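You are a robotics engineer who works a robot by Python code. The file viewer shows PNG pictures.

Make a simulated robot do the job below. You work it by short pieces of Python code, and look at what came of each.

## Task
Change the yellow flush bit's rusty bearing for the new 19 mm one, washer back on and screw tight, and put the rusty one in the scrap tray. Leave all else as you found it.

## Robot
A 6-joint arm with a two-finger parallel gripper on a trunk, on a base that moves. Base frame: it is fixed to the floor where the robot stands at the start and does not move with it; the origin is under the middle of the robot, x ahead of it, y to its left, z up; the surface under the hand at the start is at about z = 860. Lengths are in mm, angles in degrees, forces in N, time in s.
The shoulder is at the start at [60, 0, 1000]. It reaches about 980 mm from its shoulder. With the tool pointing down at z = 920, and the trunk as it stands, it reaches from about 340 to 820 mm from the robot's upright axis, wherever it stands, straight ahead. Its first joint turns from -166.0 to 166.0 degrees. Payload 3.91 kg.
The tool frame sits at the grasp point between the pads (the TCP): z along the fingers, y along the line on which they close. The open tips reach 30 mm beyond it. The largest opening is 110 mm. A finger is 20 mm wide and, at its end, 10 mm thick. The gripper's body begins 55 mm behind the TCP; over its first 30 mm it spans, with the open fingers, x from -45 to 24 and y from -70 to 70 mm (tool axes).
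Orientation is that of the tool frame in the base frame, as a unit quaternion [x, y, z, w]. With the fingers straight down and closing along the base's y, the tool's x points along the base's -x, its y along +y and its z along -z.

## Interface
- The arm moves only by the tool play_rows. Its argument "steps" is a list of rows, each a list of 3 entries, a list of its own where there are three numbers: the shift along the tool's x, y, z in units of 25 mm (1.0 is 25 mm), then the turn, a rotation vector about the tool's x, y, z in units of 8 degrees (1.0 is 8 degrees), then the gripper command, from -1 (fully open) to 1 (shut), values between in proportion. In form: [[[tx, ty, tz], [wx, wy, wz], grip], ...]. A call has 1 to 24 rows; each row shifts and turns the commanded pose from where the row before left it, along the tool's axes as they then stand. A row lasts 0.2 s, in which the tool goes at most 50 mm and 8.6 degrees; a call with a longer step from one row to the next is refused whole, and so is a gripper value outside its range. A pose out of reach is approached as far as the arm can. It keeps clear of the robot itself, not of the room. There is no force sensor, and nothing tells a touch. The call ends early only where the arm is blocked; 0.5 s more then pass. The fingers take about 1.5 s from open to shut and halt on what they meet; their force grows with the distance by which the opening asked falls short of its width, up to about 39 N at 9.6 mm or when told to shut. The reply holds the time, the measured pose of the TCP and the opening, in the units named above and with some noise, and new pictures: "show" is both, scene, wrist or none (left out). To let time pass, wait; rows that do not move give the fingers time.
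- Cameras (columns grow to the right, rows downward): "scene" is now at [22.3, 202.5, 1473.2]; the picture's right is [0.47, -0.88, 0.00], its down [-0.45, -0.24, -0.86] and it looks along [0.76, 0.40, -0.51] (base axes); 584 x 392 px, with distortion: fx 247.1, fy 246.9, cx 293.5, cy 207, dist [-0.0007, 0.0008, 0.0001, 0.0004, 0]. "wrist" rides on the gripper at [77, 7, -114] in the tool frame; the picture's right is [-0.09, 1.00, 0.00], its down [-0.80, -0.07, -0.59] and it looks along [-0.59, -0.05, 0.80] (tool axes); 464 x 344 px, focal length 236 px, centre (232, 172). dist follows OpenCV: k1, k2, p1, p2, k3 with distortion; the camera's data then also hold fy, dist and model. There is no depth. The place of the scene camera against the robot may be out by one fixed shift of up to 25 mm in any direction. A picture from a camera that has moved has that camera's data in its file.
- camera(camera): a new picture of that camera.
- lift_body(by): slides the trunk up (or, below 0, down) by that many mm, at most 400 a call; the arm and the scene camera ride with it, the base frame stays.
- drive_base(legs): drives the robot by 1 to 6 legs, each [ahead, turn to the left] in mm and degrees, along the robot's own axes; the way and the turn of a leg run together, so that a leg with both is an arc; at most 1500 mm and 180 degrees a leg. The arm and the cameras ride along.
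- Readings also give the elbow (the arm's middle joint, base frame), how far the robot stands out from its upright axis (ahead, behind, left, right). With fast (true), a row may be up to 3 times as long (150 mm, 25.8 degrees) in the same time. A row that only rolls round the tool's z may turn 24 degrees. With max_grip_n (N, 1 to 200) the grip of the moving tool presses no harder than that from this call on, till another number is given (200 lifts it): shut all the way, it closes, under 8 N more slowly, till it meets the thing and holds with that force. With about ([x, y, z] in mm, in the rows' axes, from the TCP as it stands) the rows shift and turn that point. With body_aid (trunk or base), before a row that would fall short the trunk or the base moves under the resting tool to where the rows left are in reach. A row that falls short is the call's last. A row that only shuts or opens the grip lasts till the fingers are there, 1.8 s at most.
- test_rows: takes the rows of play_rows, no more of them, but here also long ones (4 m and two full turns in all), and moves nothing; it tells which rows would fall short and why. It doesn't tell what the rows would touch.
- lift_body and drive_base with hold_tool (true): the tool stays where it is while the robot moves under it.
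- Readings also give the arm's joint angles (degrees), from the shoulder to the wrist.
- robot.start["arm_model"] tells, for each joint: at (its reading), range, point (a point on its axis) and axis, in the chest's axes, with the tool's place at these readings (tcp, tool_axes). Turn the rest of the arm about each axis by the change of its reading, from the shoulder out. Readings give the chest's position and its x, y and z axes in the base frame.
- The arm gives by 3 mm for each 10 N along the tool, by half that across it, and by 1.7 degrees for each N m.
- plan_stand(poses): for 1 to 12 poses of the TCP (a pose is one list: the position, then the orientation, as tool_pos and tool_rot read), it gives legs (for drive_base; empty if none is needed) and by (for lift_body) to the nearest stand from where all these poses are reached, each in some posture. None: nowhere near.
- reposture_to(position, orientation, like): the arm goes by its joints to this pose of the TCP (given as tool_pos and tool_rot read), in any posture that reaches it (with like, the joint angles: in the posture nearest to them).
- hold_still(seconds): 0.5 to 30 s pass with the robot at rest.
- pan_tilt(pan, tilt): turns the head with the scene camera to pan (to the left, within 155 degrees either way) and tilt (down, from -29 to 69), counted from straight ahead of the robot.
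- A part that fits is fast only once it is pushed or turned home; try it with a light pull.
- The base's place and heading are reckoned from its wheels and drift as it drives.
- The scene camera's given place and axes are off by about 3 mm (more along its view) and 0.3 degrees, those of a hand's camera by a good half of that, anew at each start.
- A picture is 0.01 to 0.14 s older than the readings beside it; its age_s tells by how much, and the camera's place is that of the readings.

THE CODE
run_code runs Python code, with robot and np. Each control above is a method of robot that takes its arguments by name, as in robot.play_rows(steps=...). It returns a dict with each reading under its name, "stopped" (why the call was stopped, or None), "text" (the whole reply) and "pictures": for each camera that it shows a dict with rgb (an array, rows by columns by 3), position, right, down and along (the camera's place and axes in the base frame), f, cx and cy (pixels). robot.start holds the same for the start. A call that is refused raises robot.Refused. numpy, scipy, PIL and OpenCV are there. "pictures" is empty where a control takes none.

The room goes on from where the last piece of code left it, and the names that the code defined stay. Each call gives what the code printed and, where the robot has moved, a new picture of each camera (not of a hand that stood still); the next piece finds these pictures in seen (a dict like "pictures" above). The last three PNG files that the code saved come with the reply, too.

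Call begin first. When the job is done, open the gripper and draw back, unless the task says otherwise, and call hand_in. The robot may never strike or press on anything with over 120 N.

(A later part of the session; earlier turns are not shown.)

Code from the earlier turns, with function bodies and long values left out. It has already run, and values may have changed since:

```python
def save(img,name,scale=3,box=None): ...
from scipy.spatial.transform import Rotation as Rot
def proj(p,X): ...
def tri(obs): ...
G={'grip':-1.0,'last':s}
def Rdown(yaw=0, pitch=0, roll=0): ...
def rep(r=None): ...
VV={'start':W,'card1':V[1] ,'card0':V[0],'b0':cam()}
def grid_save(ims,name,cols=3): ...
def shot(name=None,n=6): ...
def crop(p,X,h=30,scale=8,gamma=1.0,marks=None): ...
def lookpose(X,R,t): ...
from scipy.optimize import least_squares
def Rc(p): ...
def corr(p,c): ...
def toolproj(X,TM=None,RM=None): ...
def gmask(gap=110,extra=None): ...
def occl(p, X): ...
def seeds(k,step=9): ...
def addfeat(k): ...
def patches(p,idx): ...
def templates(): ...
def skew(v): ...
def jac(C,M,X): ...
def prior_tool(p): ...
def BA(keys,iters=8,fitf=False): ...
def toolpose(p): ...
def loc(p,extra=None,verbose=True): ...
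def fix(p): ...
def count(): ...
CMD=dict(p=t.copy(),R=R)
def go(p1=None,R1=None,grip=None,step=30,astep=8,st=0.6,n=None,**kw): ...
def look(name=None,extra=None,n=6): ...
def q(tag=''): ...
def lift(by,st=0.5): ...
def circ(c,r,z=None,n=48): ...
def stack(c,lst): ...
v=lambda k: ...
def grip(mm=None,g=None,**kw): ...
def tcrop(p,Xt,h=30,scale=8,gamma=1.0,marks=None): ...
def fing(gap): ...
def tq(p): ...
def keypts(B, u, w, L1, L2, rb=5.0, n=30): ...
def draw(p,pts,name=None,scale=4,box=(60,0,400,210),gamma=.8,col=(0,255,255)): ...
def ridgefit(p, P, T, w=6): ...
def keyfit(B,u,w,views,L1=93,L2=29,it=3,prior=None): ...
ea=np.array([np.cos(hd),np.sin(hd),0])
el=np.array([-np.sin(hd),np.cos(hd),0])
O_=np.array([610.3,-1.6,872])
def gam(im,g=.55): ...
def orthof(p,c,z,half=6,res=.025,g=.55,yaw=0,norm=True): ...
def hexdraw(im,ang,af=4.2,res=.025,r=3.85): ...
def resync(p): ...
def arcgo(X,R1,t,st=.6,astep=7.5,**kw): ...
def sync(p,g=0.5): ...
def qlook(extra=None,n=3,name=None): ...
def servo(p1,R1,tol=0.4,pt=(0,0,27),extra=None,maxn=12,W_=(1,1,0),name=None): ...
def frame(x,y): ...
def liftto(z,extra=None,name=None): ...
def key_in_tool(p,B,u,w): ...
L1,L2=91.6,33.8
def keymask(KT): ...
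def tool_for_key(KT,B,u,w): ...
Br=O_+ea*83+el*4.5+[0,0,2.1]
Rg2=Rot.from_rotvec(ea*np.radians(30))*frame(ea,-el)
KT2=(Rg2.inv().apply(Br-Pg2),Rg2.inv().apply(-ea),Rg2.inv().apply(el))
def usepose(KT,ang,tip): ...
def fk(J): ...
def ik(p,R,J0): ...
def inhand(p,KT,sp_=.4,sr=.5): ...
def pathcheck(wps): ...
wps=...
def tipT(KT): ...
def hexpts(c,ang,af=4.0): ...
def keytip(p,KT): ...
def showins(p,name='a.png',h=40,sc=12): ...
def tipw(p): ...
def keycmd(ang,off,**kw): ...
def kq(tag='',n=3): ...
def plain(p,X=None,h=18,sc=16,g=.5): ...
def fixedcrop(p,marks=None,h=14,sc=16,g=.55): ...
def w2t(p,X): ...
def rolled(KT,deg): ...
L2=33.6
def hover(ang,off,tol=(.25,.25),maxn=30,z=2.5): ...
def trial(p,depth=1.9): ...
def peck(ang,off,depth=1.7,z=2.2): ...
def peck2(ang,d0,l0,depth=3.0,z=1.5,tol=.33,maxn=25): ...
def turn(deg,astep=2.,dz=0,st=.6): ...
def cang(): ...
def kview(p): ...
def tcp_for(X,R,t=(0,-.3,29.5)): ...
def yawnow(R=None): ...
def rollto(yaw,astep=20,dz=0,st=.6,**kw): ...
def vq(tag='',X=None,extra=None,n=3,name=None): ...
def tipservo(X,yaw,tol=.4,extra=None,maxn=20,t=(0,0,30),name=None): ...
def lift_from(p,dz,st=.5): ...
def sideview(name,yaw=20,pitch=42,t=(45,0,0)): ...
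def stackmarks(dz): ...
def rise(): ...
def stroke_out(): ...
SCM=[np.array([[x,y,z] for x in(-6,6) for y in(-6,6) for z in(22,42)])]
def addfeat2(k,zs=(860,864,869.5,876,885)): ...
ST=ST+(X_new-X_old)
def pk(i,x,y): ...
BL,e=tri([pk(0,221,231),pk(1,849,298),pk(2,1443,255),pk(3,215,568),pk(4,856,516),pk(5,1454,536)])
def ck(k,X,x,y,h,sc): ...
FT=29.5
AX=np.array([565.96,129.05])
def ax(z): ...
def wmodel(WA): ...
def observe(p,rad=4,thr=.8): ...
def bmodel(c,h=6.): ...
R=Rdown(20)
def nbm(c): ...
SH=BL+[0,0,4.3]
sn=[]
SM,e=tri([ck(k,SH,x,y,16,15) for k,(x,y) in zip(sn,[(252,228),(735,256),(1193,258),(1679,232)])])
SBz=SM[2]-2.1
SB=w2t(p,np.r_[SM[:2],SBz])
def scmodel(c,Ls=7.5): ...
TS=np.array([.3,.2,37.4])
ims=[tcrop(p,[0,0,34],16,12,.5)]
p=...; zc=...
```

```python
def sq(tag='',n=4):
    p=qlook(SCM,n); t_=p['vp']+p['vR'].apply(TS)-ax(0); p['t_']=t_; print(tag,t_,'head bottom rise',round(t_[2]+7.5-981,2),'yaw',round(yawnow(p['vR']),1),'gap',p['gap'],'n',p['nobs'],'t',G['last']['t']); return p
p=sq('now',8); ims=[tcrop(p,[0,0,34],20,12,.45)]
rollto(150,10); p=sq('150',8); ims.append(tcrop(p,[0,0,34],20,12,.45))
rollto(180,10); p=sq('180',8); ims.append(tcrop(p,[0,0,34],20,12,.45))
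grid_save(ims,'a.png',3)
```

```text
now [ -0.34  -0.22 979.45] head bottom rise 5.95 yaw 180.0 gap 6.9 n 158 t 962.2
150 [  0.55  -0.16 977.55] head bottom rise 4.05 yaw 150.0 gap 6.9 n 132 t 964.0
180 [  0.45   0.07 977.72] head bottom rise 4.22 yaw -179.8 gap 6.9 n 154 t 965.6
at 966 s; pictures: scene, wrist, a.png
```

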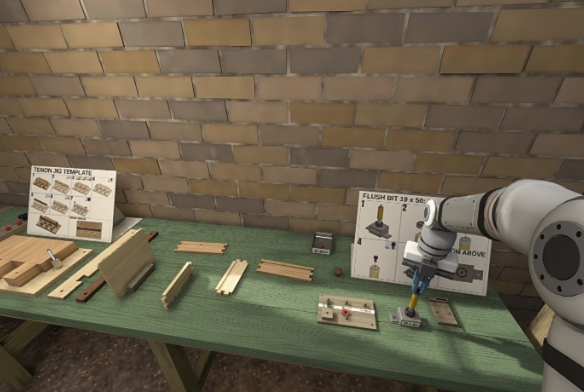

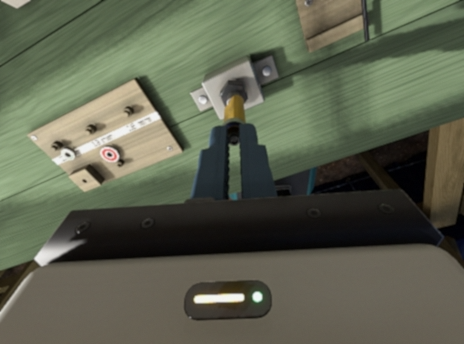

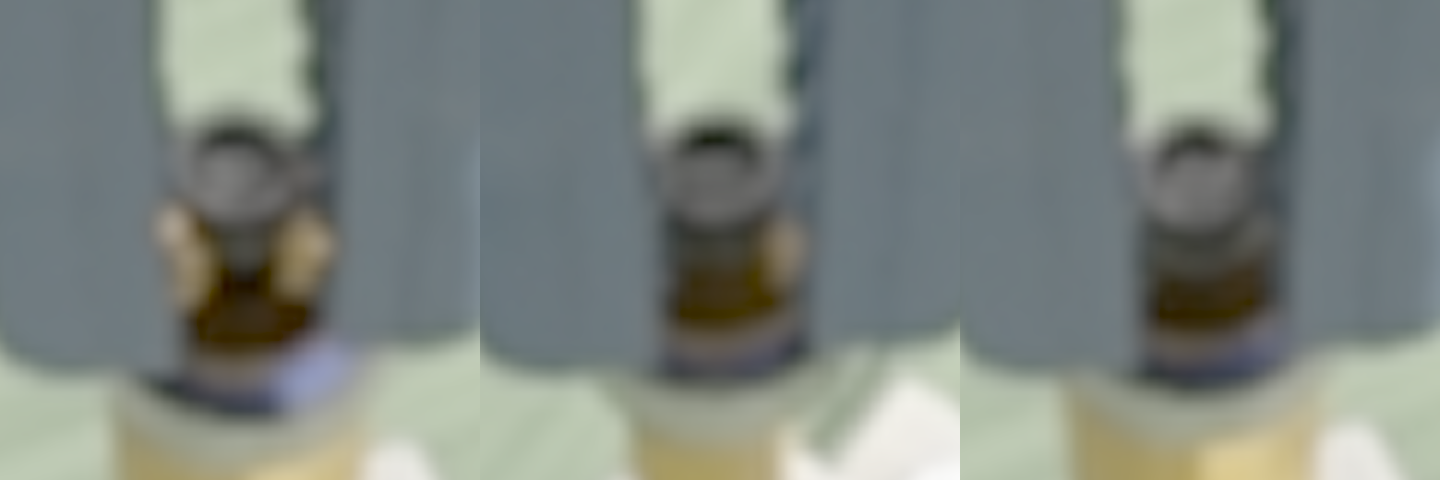

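```python
lift(-1.5); p=sq('press')
for y in (100,-20,-140):
    rollto(y,15,dz=-.25); p=sq(str(y))
lift(2.8); p2=sq('pull'); 
```

```text
press [  0.5    0.12 977.7 ] head bottom rise 4.2 yaw -179.8 gap 6.9 n 159 t 966.6
100 [ -0.02  -0.18 977.38] head bottom rise 3.88 yaw 100.1 gap 6.9 n 131 t 968.9
-20 [  0.1    0.37 977.2 ] head bottom rise 3.7 yaw -20.1 gap 6.8 n 151 t 971.4
-140 [  0.46   0.06 976.78] head bottom rise 3.28 yaw -140.0 gap 6.8 n 123 t 974.0
pull [  0.45   0.05 976.79] head bottom rise 3.29 yaw -140.0 gap 6.8 n 125 t 975.0
at 975 s; pictures: scene, wrist
```

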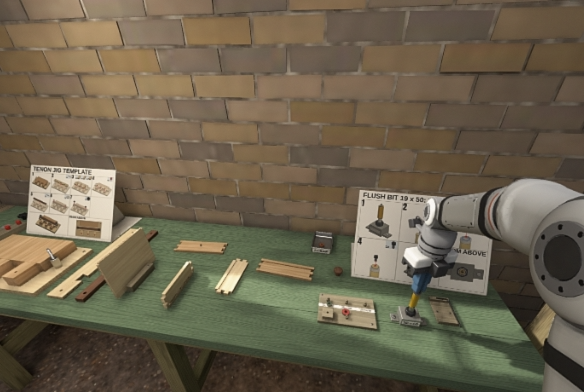

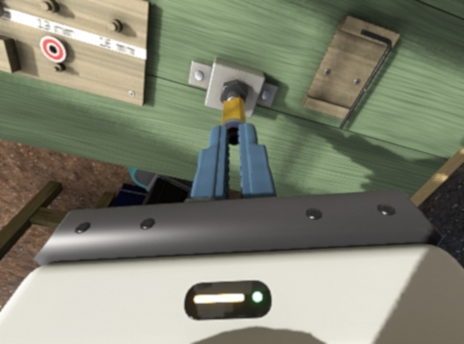

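```python
lift(-1.8); grip(17,max_grip_n=200); p=qlook(); CMD['p']=p['vp'].copy()
RISE=[3.35]
def stroke_in(deg=320):
    rollto(180,24,st=0)
    r=RISE[0]; X=ax(981+max(r,.71*deg/320)+.7)
    p=tipservo(X,180,.5,t=(0,.2,FT)); 
    lift_from(p,-p['e'][2]) if abs(p['e'][2])>.3 else None
    grip(0); p0=qlook(); CMD['p']=p0['vp'].copy()
    rollto(180-deg,16,dz=-min(r,.71*deg/320)); p1=qlook()
    print('  z',round(p0['vp'][2]-FT-981,2),'->',round(p1['vp'][2]-FT-981,2),'gap',p0['gap'],p1['gap'],'yaw',round(yawnow(p1['vR']),2),'xy',p1['vp'][:2]-AX)
    RISE[0]=max(0,r-.71*deg/320); grip(17); CMD['p']=p1['vp'].copy()
for i in range(3): stroke_in()
print(RISE)
def inspect(tag):
    lift_from(qlook(),15); grip(40); rollto(20,20)
    arcgo(ST,Rdown(20),[30,0,55]); p=qlook(); sync(p,.8); arcgo(ST,Rdown(20),[55,3,20]); arcgo(ST,Rdown(20),[58,3,-42]); look(tag+'a',n=8)
    arcgo(ST,Rdown(20),[50,0,0]); arcgo(ST,Rdown(-40,25),[45,0,0]); look(tag+'b',n=8)
    arcgo(ST,Rdown(20),[50,0,10]); arcgo(ST,Rdown(20),[30,0,60]); G['yaw']=20
inspect('i1')
def sm(dz=0): return stack(ST,[(3.8,985.1+dz),(3.8,981+dz),(6.8,981)])
grid_save([hexdraw(orthof(v('i1a'),ST,985.1+RISE[0],g=.8),0),crop(v('r-40_25'),ST,20,12,.6,sm()),crop(v('i1b'),ST,20,12,.6,sm(RISE[0]))],'a.png',3)
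```

```text
tipservo 2 e [-0.41 -0.14  0.01] n 149 sd 0.22
  z 3.85 -> 3.06 gap 7.1 6.9 yaw -139.77 xy [ 0.06 -0.22]
tipservo 7 e [-0.27  0.41  0.47] n 149 sd 0.22
  z 3.32 -> 2.51 gap 7.2 7.2 yaw -140.04 xy [ 0.07 -0.28]
tipservo 13 e [ 0.13  0.32 -0.14] n 151 sd 0.22
  z 2.24 -> 1.44 gap 7.0 6.8 yaw -139.76 xy [0.26 0.05]
[1.2200000000000002]
i1a vis [620.93 145.6  943.6 ] vis-cmd [-0.56 -0.53  0.49] [ 0.09 -0.44  0.2 ] read-vis [ 0.27  1.4  -0.1 ] n 78 sd 0.14 gap 39.6
i1b vis [ 596.61  102.16 1004.86] vis-cmd [-0.59 -0.73  0.73] [-0.16 -0.19  0.37] read-vis [-0.21  1.44  0.74] n 104 sd 0.18 gap 39.6
at 1054 s; pictures: scene, wrist, a.png
```

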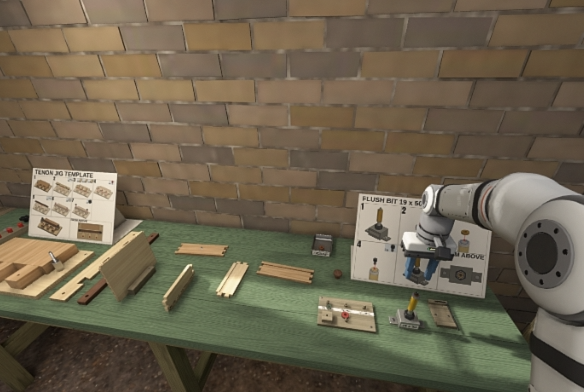

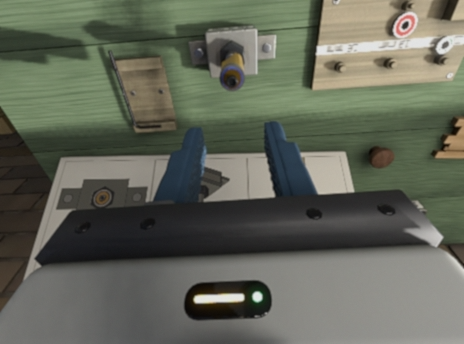

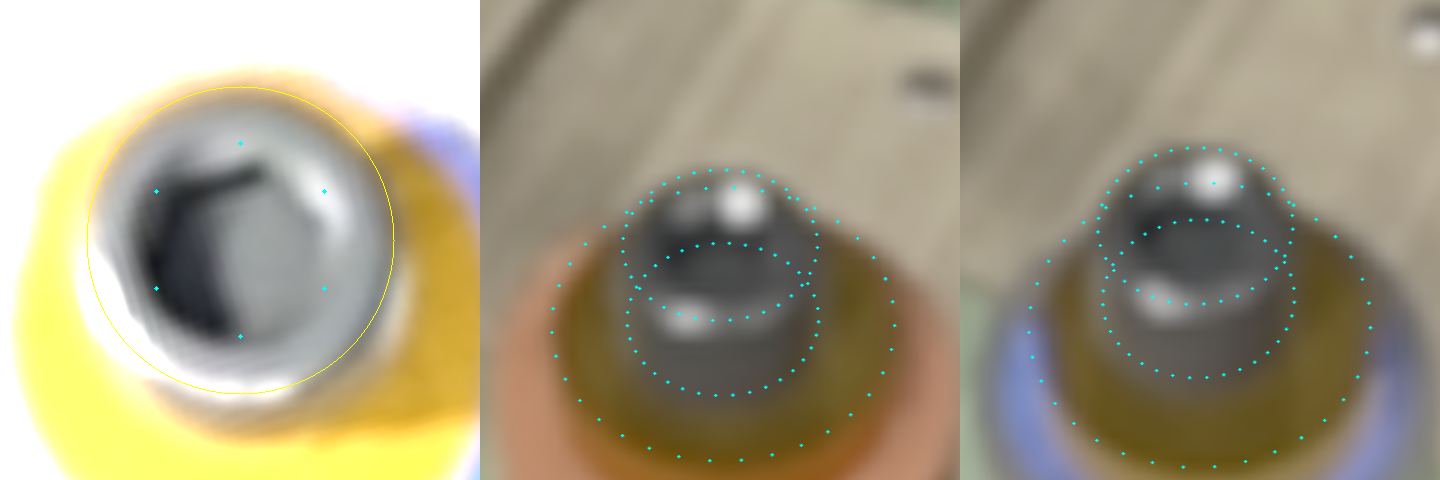

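```python
def approach():
    grip(17); p=qlook(); sync(p,.9); go(ax(993+FT),Rdown(20)); G['yaw']=20
approach()
for i in range(2): stroke_in()
inspect('i2')
grid_save([hexdraw(orthof(v('i2a'),ST,985.2,g=.8),0),crop(v('r-40_25'),ST,20,12,.6,sm()),crop(v('i2b'),ST,20,12,.6,sm(0))],'a.png',3)
```

```text
tipservo 2 e [0.14 0.44 0.55] n 144 sd 0.22
  z 1.95 -> 1.58 gap 7.1 6.1 yaw -139.96 xy [0.47 0.29]
tipservo 9 e [ 0.35 -0.33  0.32] n 147 sd 0.22
  z 1.34 -> 1.25 gap 6.8 6.1 yaw -140.2 xy [-0.43 -0.38]
i2a vis [624.72 147.74 942.83] vis-cmd [ 3.23  1.61 -0.28] [ 0.   -0.35 -0.07] read-vis [-0.22  0.16  1.27] n 65 sd 0.17 gap 40.5
i2b vis [ 599.01  102.73 1004.01] vis-cmd [ 1.81 -0.17 -0.12] [-0.13 -0.17 -0.09] read-vis [-0.31  0.67  0.29] n 103 sd 0.18 gap 40.5
at 1111 s; pictures: scene, wrist, a.png
```

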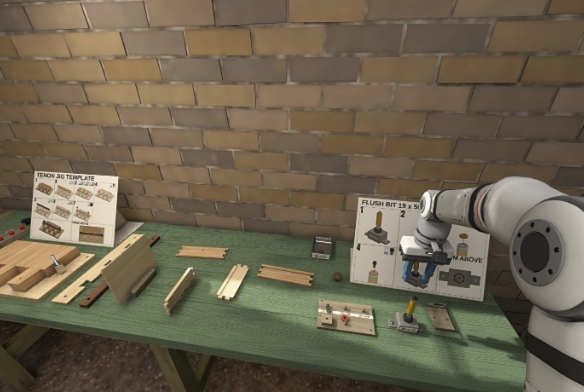

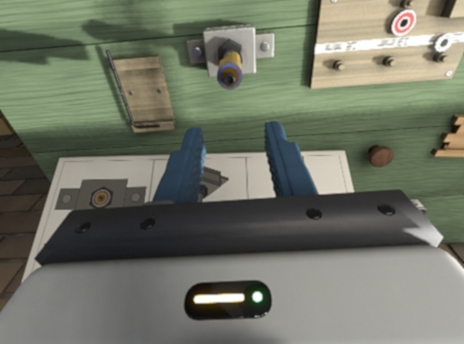

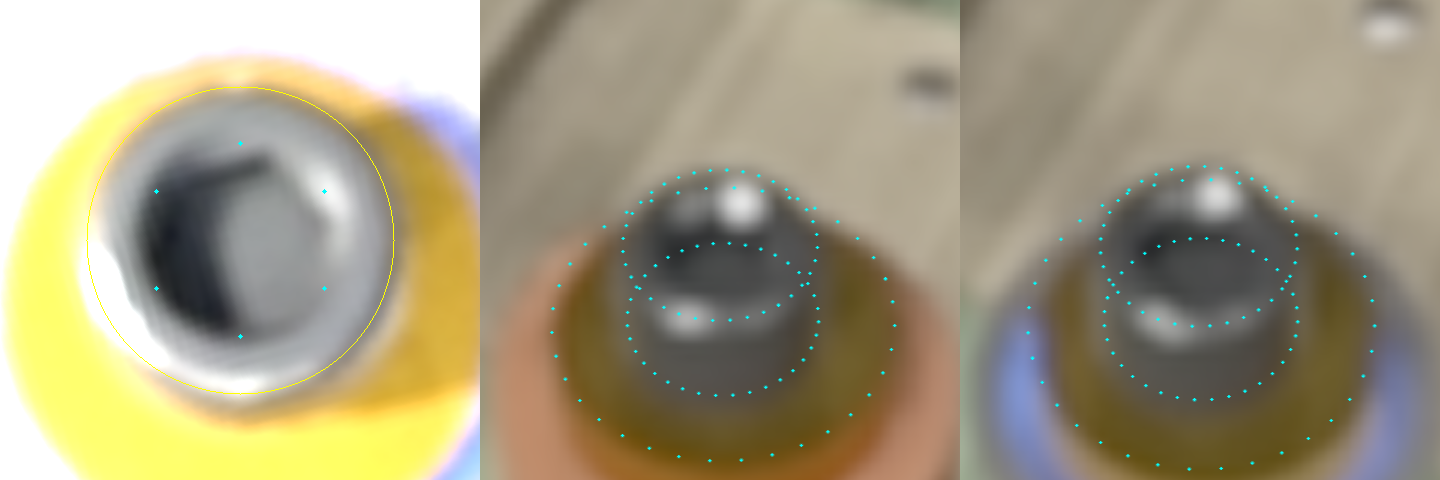

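```python
print(G['last']['chest position'])
go([580,30,1060],Rdown(0)); go([570,15,1050],Rdown(-80)); go([600,10,1000],Rdown(-160)); grip(30); p=qlook(); sync(p,.9)
if abs(G['last']['chest position'][2]-1000)>10: lift(1000-G['last']['chest position'][2])
Rv=frame(ea,-el); go(Br-ea*45-Rv.apply([0,0,50]),Rv); p=look('m0',n=8)
Pg2=Br-ea*57-Rg2.apply([0,0,23.5])
go(Pg2+Rg2.apply([0,0,-45]),Rg2); p=servo(Pg2+Rg2.apply([0,0,-25]),Rg2,1.2,name='m1')
def flatfit(B,u,views,it=3):
    for _ in range(it):
        w=np.cross(u,[0,0,1]); O=[]
        for p in views:
            for leg,d,ss in[(0,u,np.arange(8,L1-2,4.)),(1,w,np.arange(8,L2-2,2.))]:
                for X,uv,nn,wd in ridgefit(p,B+ss[:,None]*d,[d]*len(ss),2.5): O.append((p,leg,(X-B)@d,uv,nn))
        def res(x):
            R_=Rot.from_euler('z',x[2],degrees=True); D=[R_.apply(u),R_.apply(w)]
            return np.array([(proj(p,B+np.r_[x[:2],0]+D[leg]*s_)-uv)@nn for p,leg,s_,uv,nn in O])
        f=least_squares(res,np.zeros(3),loss='cauchy',f_scale=.3); B=B+np.r_[f.x[:2],0]; u=Rot.from_euler('z',f.x[2],degrees=True).apply(u)
    print(len(O),sum(o[1] for o in O),np.median(np.abs(f.fun))); return B,u,np.cross(u,[0,0,1])
Bk,uk,wk=flatfit(Br+[0,0,.1],-ea,[v('m0'),v('m1')]); print((Bk-O_)@ea,(Bk-O_)@el,np.degrees(np.arctan2(-uk[1],-uk[0])),wk)
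grid_save([draw(v(k),keypts(Bk,uk,wk,L1,L2),box=(150,20,310,190),scale=5) for k in('m0','m1')],'a.png',2)
```

```text
[-0.6, -1.1, 1047.4]
m0 vis [643.69  18.47 925.57] vis-cmd [-1.05  3.39  1.47] [-0.1  -0.01  0.11] read-vis [0.41 0.73 0.73] n 41 sd 0.24 gap 30.3
servo 2 e [0.1  0.17 0.2 ] [-0.17 -0.26  0.15] n 61 sd 0.29 J [9.9, 42.2, 0.0, 81.9, 27.0, 73.2, 138.8] gap 30.3 t 1128.0
46 24 0.14659448265614575
82.8170442388196 4.632451869943975 19.118358796208625 [-0.33  0.94  0.  ]
at 1128 s; pictures: scene, wrist, a.png
```

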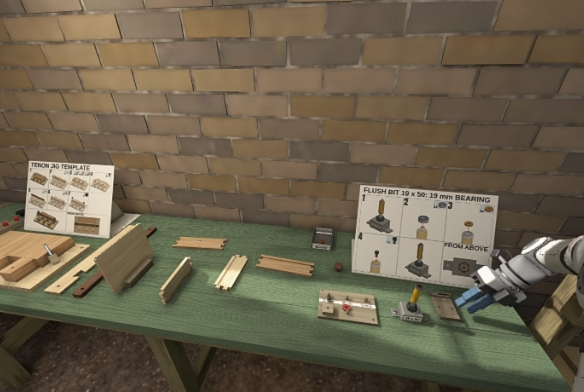

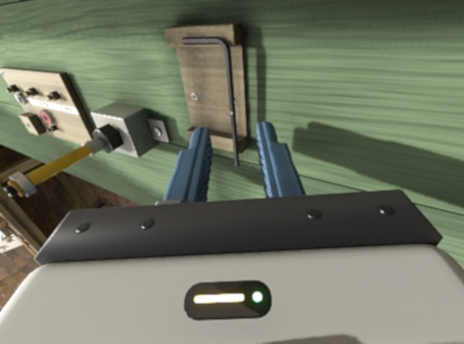

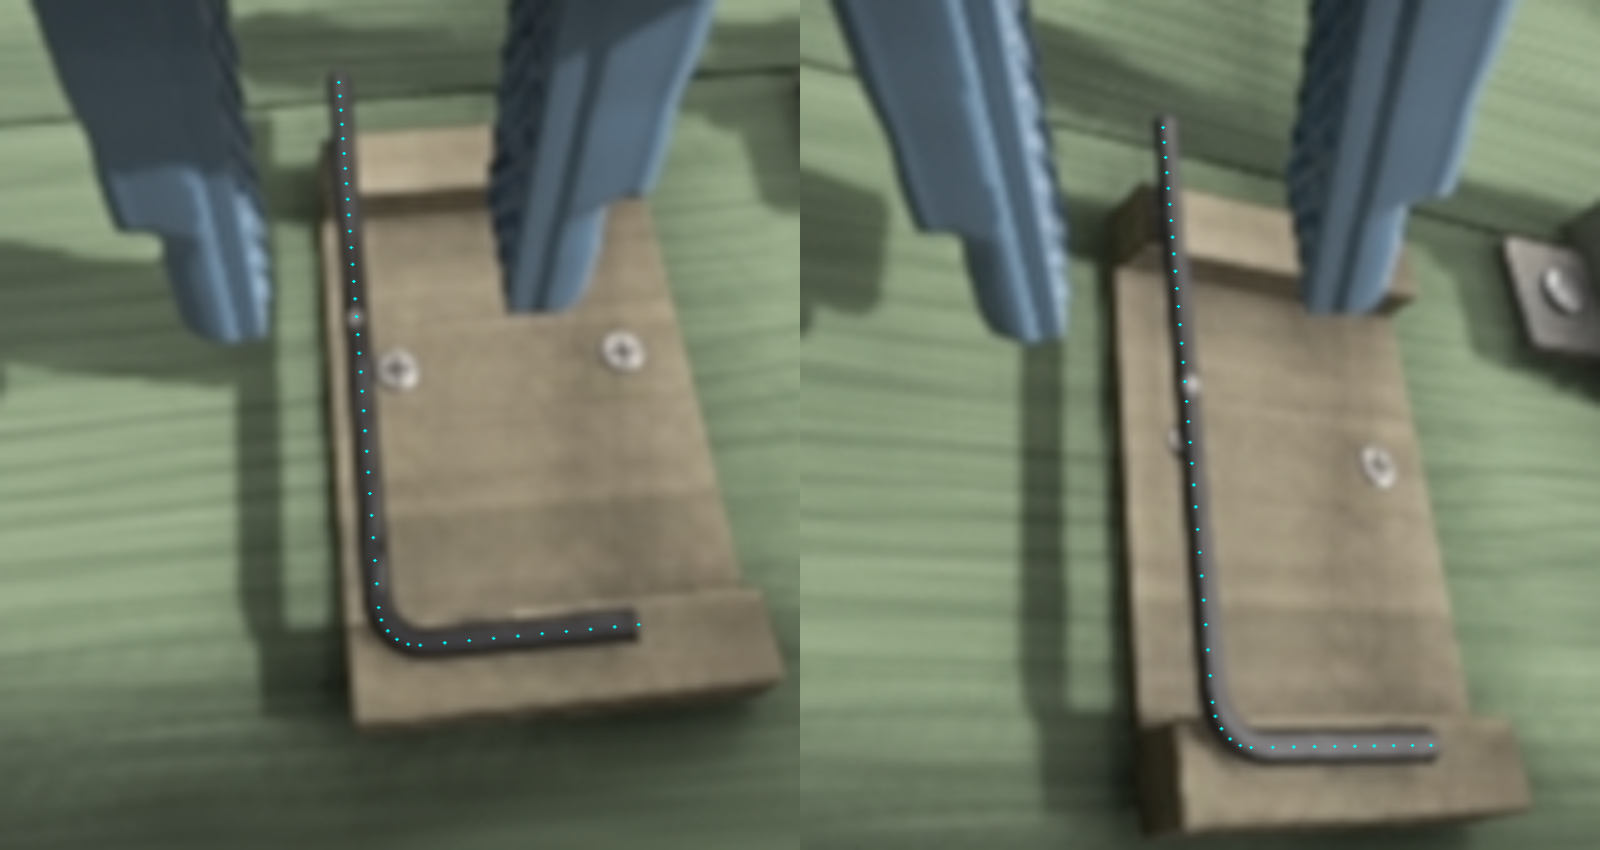

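```python
Br2=Bk.copy(); Pg2=Bk+uk*57-Rg2.apply([0,0,23.6])
print(grip(11))
p=servo(Pg2+Rg2.apply([0,0,-12]),Rg2,.9,W_=(1,1,1))
p=servo(Pg2+Rg2.apply([0,0,-.2]),Rg2,.55,W_=(1,1,1),name='m2',maxn=20)
print(grip(0)); p=qlook(keymask(KT2),8,'m3'); print(Rg2.inv().apply(p['vp']-Pg2))
KT=key_in_tool(p,Bk,uk,wk); print(KT)
lift(30); p=qlook(keymask(KT),8,'m4'); CMD['p']=p['vp'].copy(); KTm=KT
KT=inhand(p,KT); print(KT)
grid_save([fixedcrop(VV[k],w2t(VV[k],keytip(VV[k],KT))) for k in('m2','m3','m4')],'a.png',3)
grid_save([draw(tq(VV[k]),keypts(*KT,L1,L2),box=(160,25,260,145),scale=6) for k in('m3','m4')],'b.png',2)
```

```text
11.3
servo 2 e [ 0.21  0.01 -0.05] [0.24 0.04 0.17] n 72 sd 0.26 J [9.5, 42.8, 0.0, 83.0, 27.7, 71.9, 138.3] gap 11.3 t 1131.7
servo 2 e [ 0.1  -0.04  0.03] [0.21 0.03 0.16] n 58 sd 0.25 J [9.0, 43.2, 0.0, 84.0, 28.1, 70.5, 137.9] gap 11.3 t 1134.0
3.0
[ 0.2  -0.18  0.33]
(array([56.77,  0.27, 23.35]), array([-1., -0., -0.]), array([ 0.  , -0.87,  0.5 ]))
inhand 12 [-0.27 -0.22 -0.    0.03 -0.03 -0.2 ]
(array([56.5 ,  0.05, 23.34]), array([-1.,  0., -0.]), array([-0.  , -0.87,  0.5 ]))
at 1137 s; pictures: scene, wrist, a.png, b.png
```

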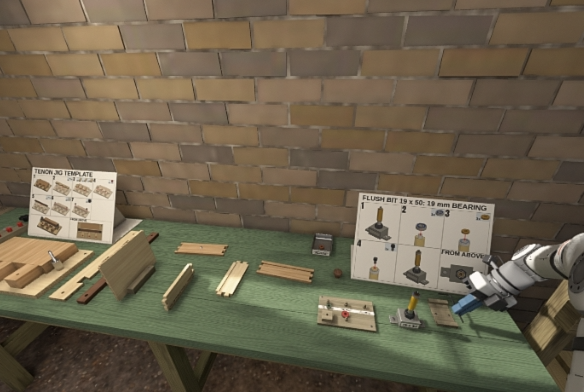

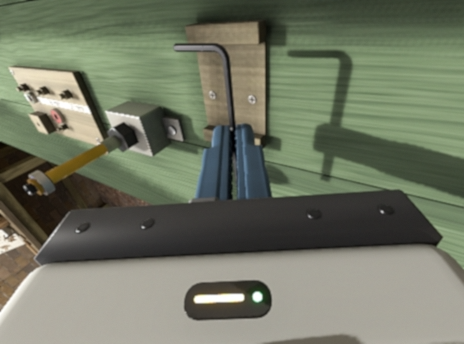

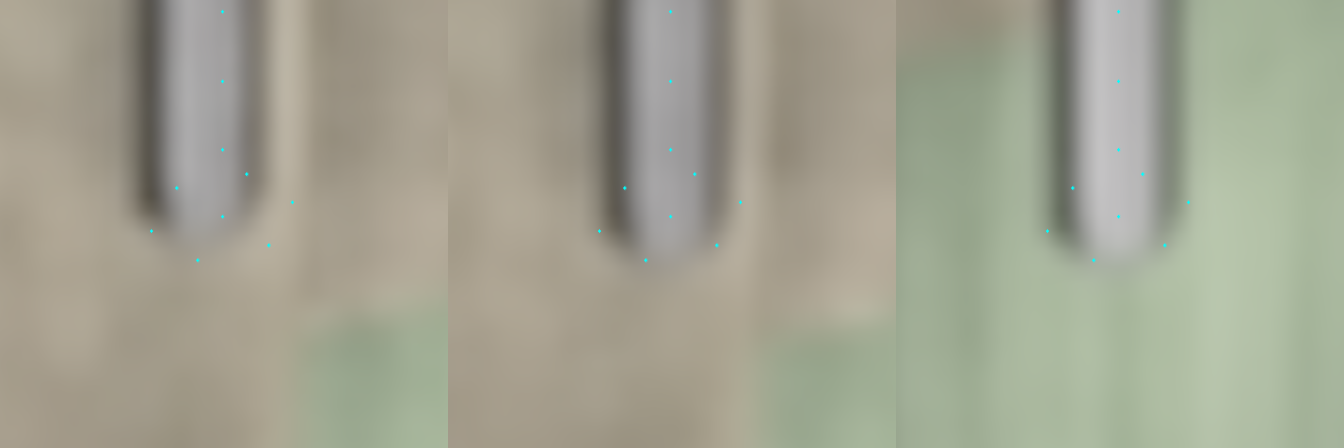

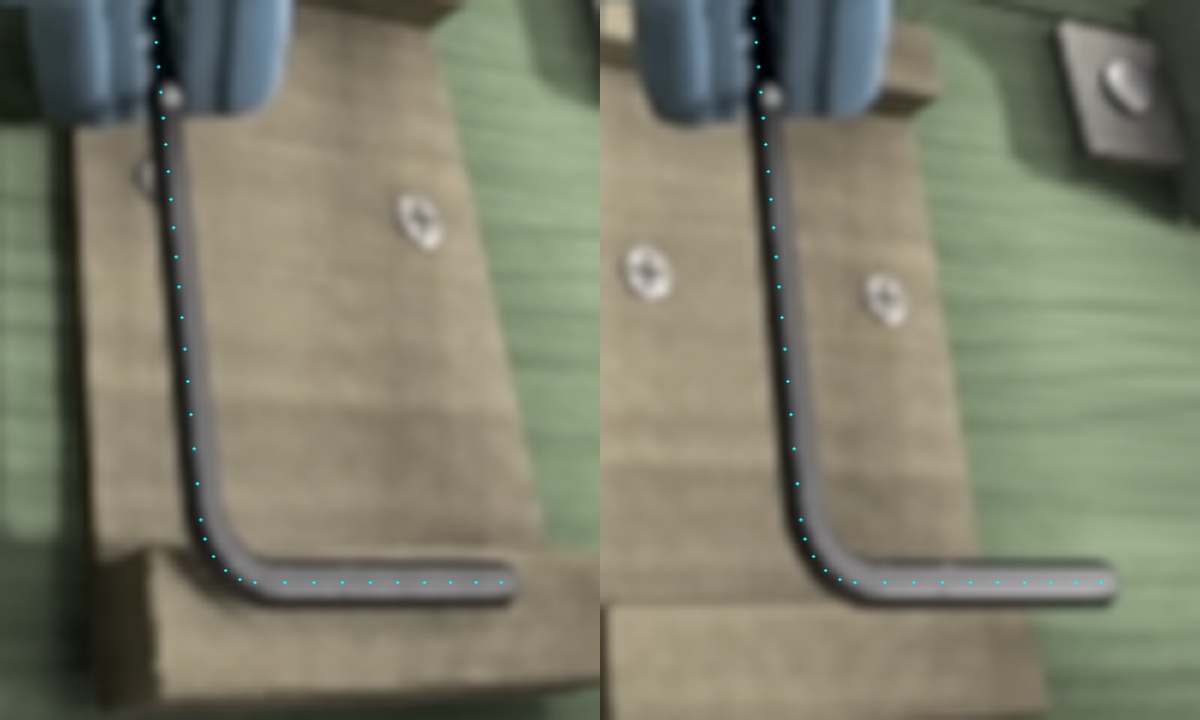

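```python
KT=(np.array([56.5,-.45,23.35]),KTm[1],KTm[2])
go(CMD['p']+[0,0,50])
go(*wps[0]); go(*wps[1]); go(*usepose(KT,-42,ST+[0,0,60])); p=kq(); sync(p,.9)
go(*usepose(KT,-42,ST+[0,0,27])); p=kq('white',12); VV['m5']=p; KTf=inhand(p,KT); print(KTf)
i0=fixedcrop(p,w2t(p,keytip(p,KT))); i1=draw(tq(p),keypts(*KT,L1,L2),box=(160,25,260,145),scale=6)
sync(p,.5); turn(85,6); p=kq('43',8); sync(p,.8)
go(*usepose(KT,43,ST+[0,0,10])); p=kq('43',8); VV['m6']=p; rep()
save(i0,'b.png',1); save(i1,'c.png',1); showins(p,'a.png',30,14);
```

```text
tip [ 0.46  0.31 61.13] ang -42.17 tilt [ 0.   -0.22] gap 3.0 n 134
white tip [ 0.84 -2.2  27.01] ang -42.16 tilt [-0.01 -0.22] gap 3.0 n 122
inhand 22 [ 0.35  0.24  0.29  0.06 -0.24 -0.47]
(array([56.85, -0.21, 23.64]), array([-1.  ,  0.  , -0.01]), array([-0.01, -0.87,  0.5 ]))
43 tip [ 0.37  1.05 27.63] ang 43.13 tilt [ 0.1  -0.01] gap 3.0 n 102
43 tip [-0.8   0.55  9.05] ang 43.12 tilt [0.11 0.07] gap 3.0 n 98
t 1153.3 pos [ 620.1  152.6 1039.5] rot [-0.32, 0.804, 0.467, -0.183] gap 3.0 J [-2.0, 49.7, 0.0, 64.6, 43.6, 108.4, -43.9]
at 1153 s; pictures: scene, wrist, b.png, c.png, a.png
```

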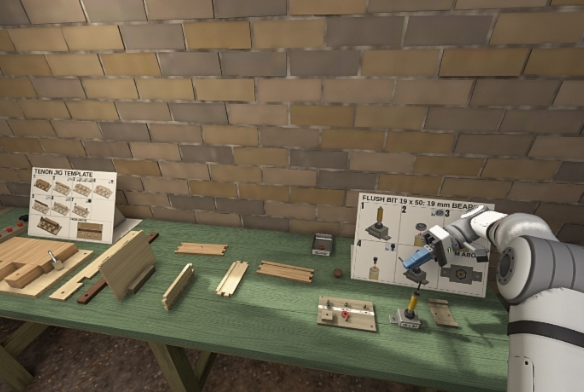

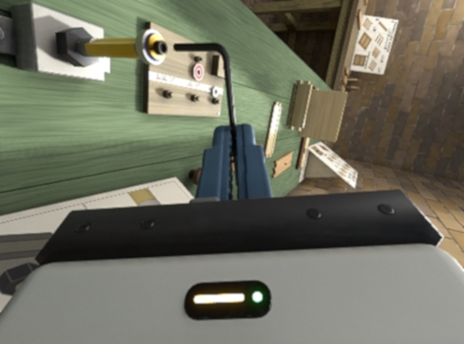

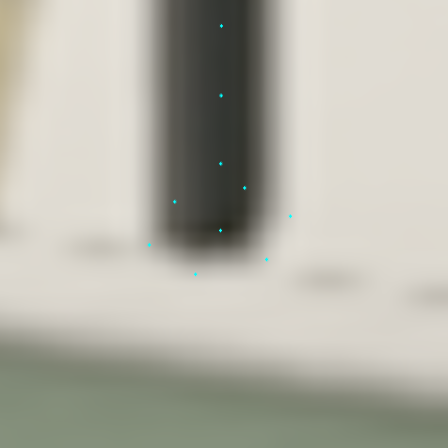

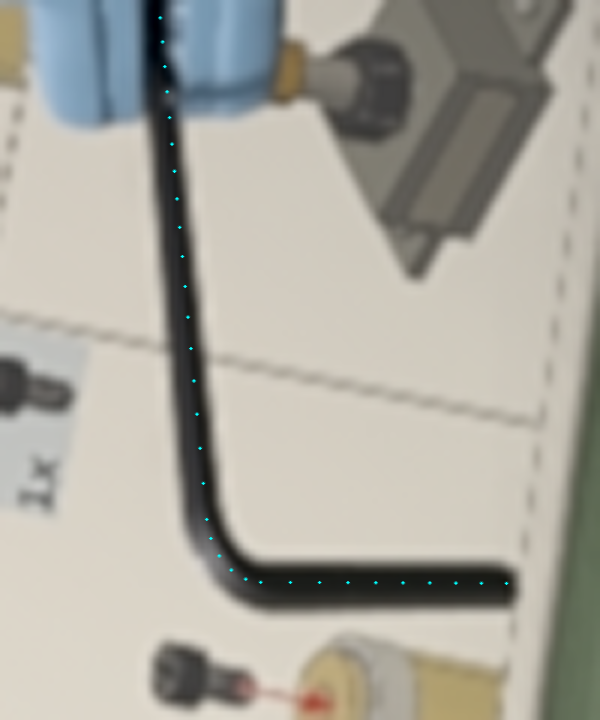

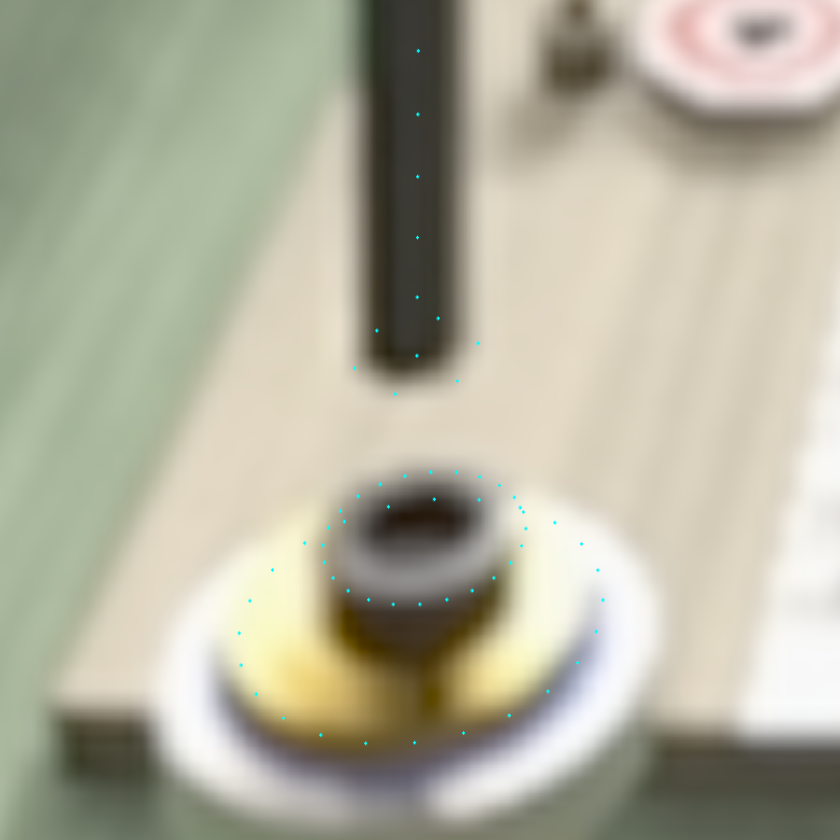

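```python
KT=(np.array([56.7,-.35,23.4]),KTm[1],KTm[2])
d_=ST-p['C']; dv=d_[:2]/np.linalg.norm(d_[:2]); lv=np.array([-dv[1],dv[0]]); print(dv)
LOG=[]; ok=False
for d,l in [(0,0),(.5,0),(-.5,0),(1.0,0)]:
    z=peck2(43,d,l,depth=1.9,z=1.9,tol=.28,maxn=30)
    if z<-1.45: ok=True; break
    lift(3.8)
print(ok)
grid_save([fixedcrop(x[7]) for x in LOG],'a.png',4)
```

```text
[-0.54  0.84]
2 tries ang 43 hover d -0.24 l -0.03 z 1.59 -> d -0.47 l -0.00 z -0.14
26 tries ang 43 hover d 0.48 l -0.27 z 1.72 -> d 0.59 l -0.01 z -1.57
True
at 1182 s; pictures: scene, wrist, a.png
```

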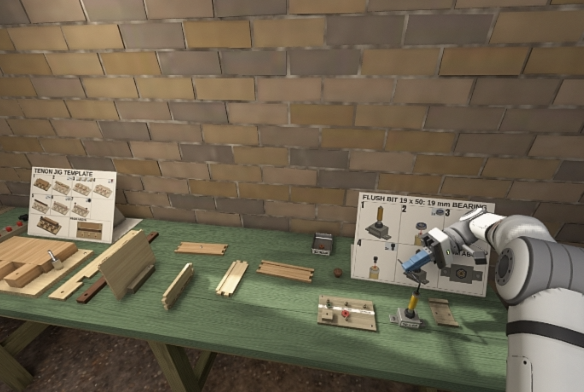

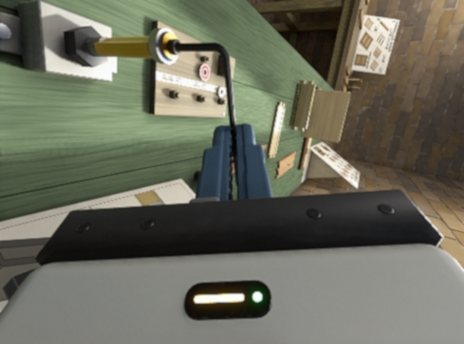

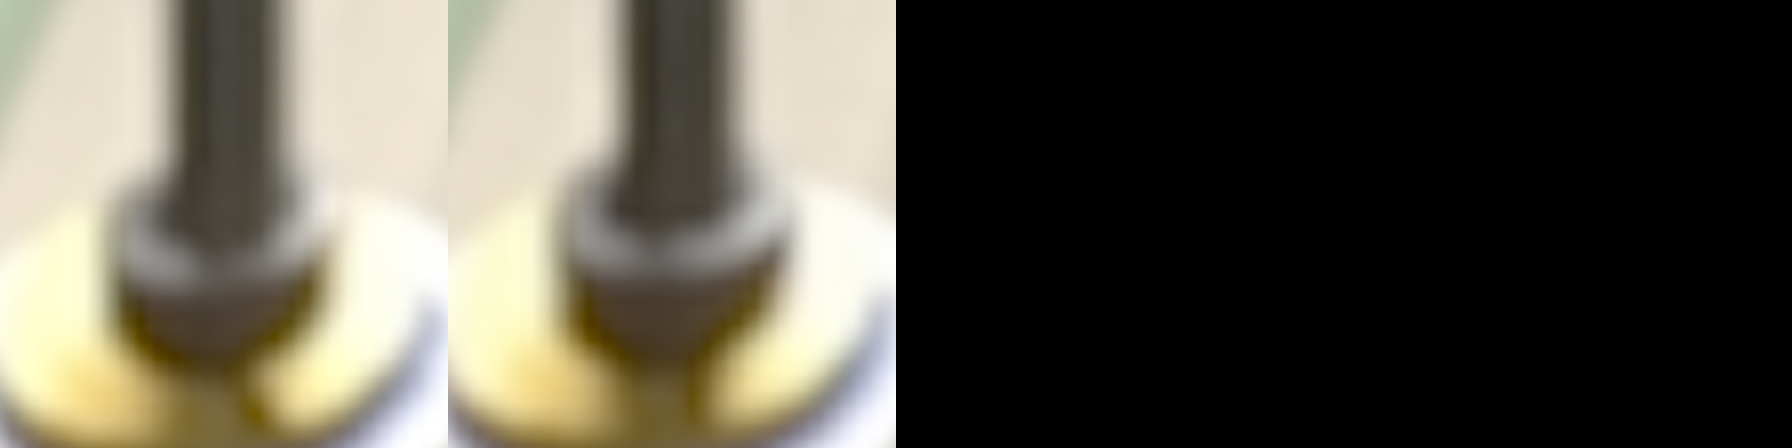

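```python
for i,dz in enumerate((-1.0,-1.0,-.8)):
    lift(dz); p=kq(f'cmd {(CMD["p"]+CMD["R"].apply(tipT(KT))-ST)[2]:.2f}',4)
VV['in1']=p; showins(p,'a.png',30,12);
```

```text
cmd -2.90 tip [-0.28  0.31 -2.71] ang 43.06 tilt [-0.11  0.02] gap 3.0 n 81
cmd -3.90 tip [-0.29  0.36 -2.72] ang 43.07 tilt [-0.09  0.01] gap 3.0 n 84
cmd -4.70 tip [-0.15  0.37 -2.85] ang 43.06 tilt [-0.28 -0.05] gap 3.0 n 85
at 1185 s; pictures: scene, wrist, a.png
```

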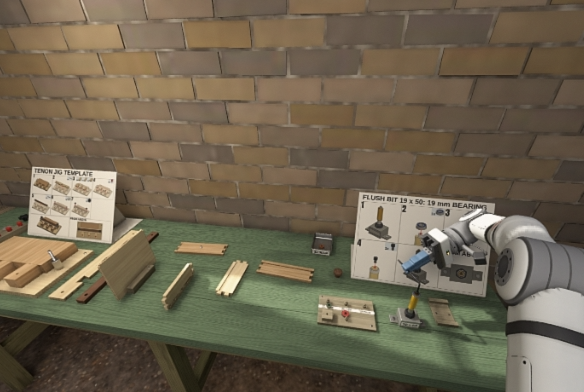

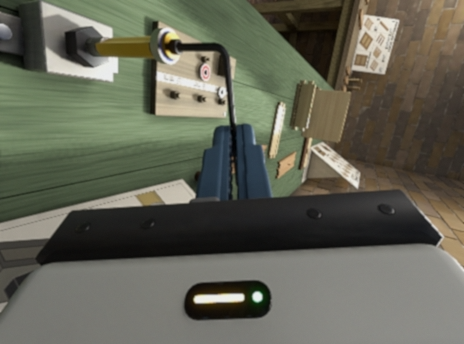

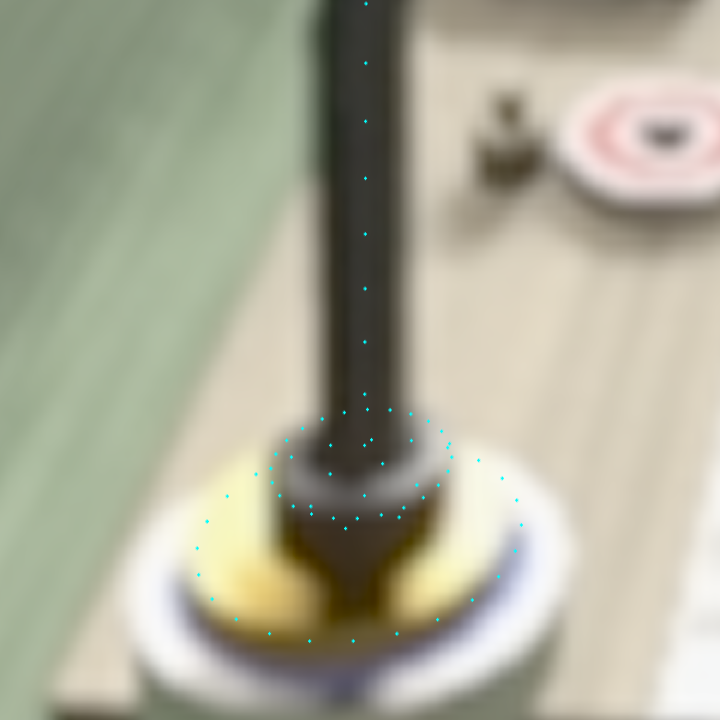

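```python
lift(.5); TL=[]
def kang(p): u_=p['vR'].apply(KT[1]); return np.degrees(np.arctan2(u_[1],u_[0]))
def dotcrop(p): return tcrop(p,KT[0]+KT[1]*46,10,12,.6,[KT[0]+KT[1]*46])
def tstep(deg,ims):
    turn(deg); p=qlook(keymask(KT),4); lag=kang(p)-cang(); e=tipw(p)-ST; R_=p['vR']
    gp=R_.inv().apply(p['vp']+R_.apply([0,0,23.4])-CMD['p']-CMD['R'].apply([0,0,23.4]))
    print(f'cmd {cang():.1f} lag {lag:.2f} tip',e,'grip lag(tool)',gp,'rot',np.degrees((CMD['R'].inv()*R_).as_rotvec()),'gap',p['gap']); TL.append(p)
    ims.append(np.vstack([kview(p)[:,:480],np.hstack([dotcrop(p),np.zeros((240,240,3),np.uint8)])])); return lag,e,p
ims=[]
for i in range(4):
    lag,e,p=tstep(-4,ims)
    if lag>1.3 or np.linalg.norm(e[:2])>2.2: break
grid_save(ims,'a.png',4)
```

```text
cmd 39.0 lag 0.16 tip [-0.54  0.85 -3.25] grip lag(tool) [0.11 0.95 0.15] rot [-0.22  0.24  0.1 ] gap 3.0
cmd 35.0 lag 0.07 tip [-0.77  1.48 -3.45] grip lag(tool) [0.09 1.13 0.61] rot [-0.34  0.09  0.03] gap 3.0
cmd 31.0 lag 0.32 tip [-0.72  1.64 -3.49] grip lag(tool) [0.2  1.56 1.  ] rot [-0.03  0.2  -0.29] gap 3.0
cmd 27.0 lag 0.16 tip [-0.55  1.93 -3.76] grip lag(tool) [0.08 1.33 1.06] rot [-0.2   0.04 -0.25] gap 3.0
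at 1192 s; pictures: scene, wrist, a.png
```

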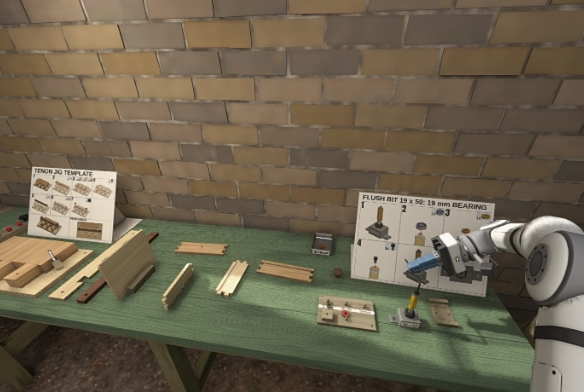

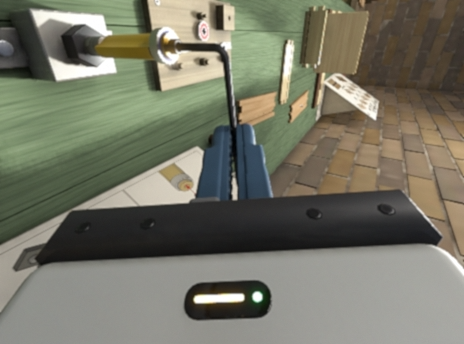

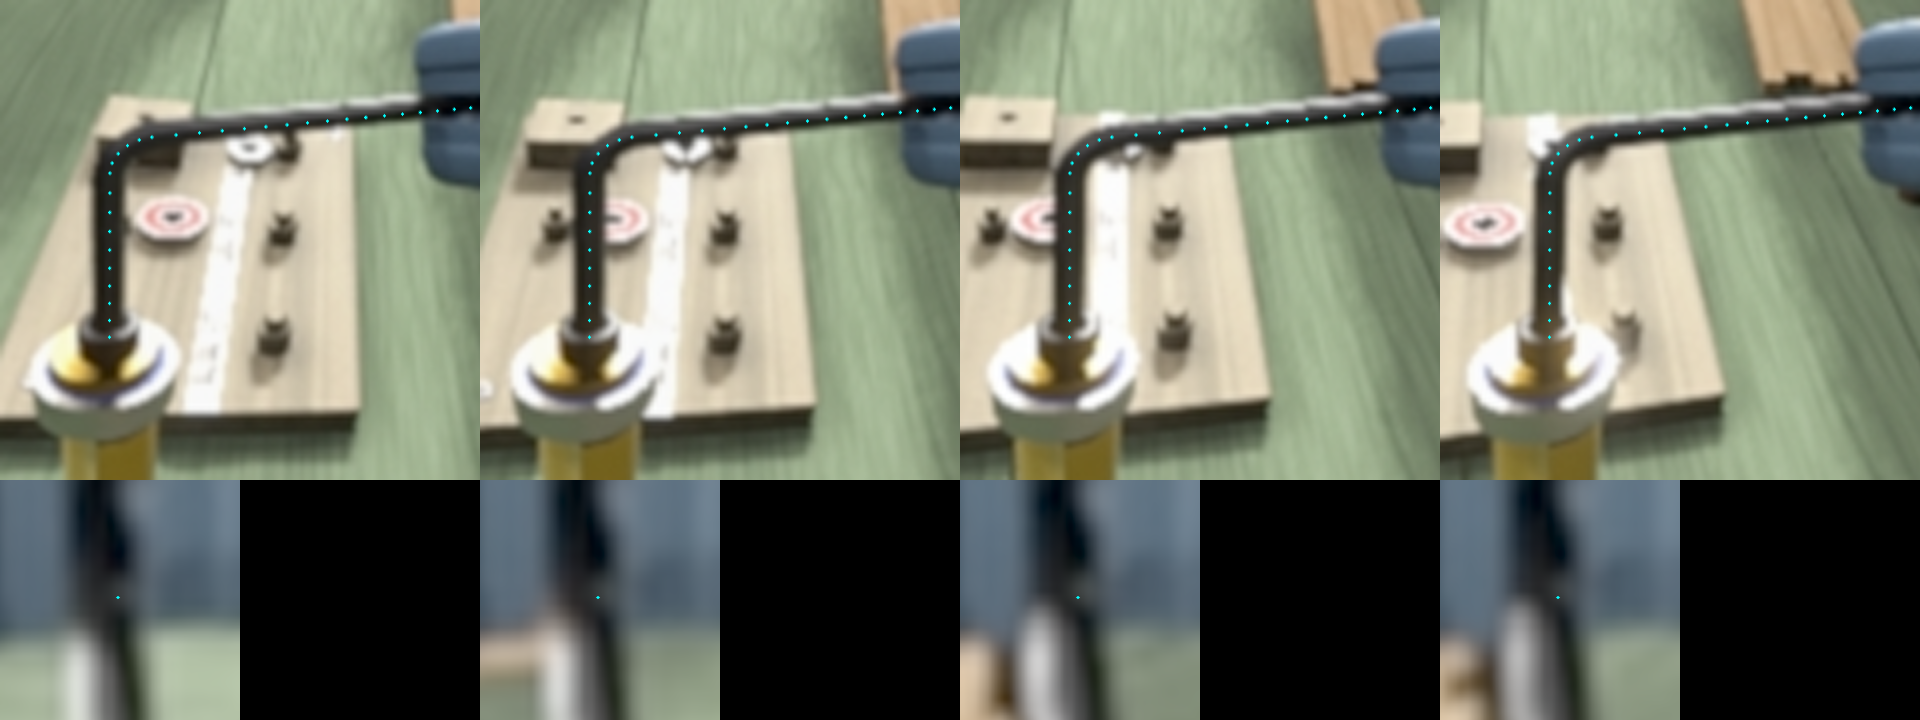

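```python
ims=[]
for i in range(4):
    lag,e,p=tstep(-3,ims)
    if lag>1.3 or np.linalg.norm(e[:2])>4: break
grid_save(ims,'a.png',4)
```

```text
cmd 24.0 lag 0.27 tip [-0.51  2.56 -3.91] grip lag(tool) [-0.06  1.66  1.71] rot [-0.14  0.08 -0.4 ] gap 3.0
cmd 21.0 lag 0.08 tip [-0.5   2.52 -4.04] grip lag(tool) [0.28 1.59 1.23] rot [-0.56 -0.25 -0.6 ] gap 3.0
cmd 18.0 lag -0.07 tip [-0.37  2.54 -4.21] grip lag(tool) [0.23 1.32 1.29] rot [-0.44 -0.33 -0.43] gap 3.0
cmd 15.0 lag 0.18 tip [-0.02  2.56 -4.02] grip lag(tool) [-0.07  1.53  1.55] rot [-0.22 -0.03 -0.43] gap 3.0
at 1197 s; pictures: scene, wrist, a.png
```

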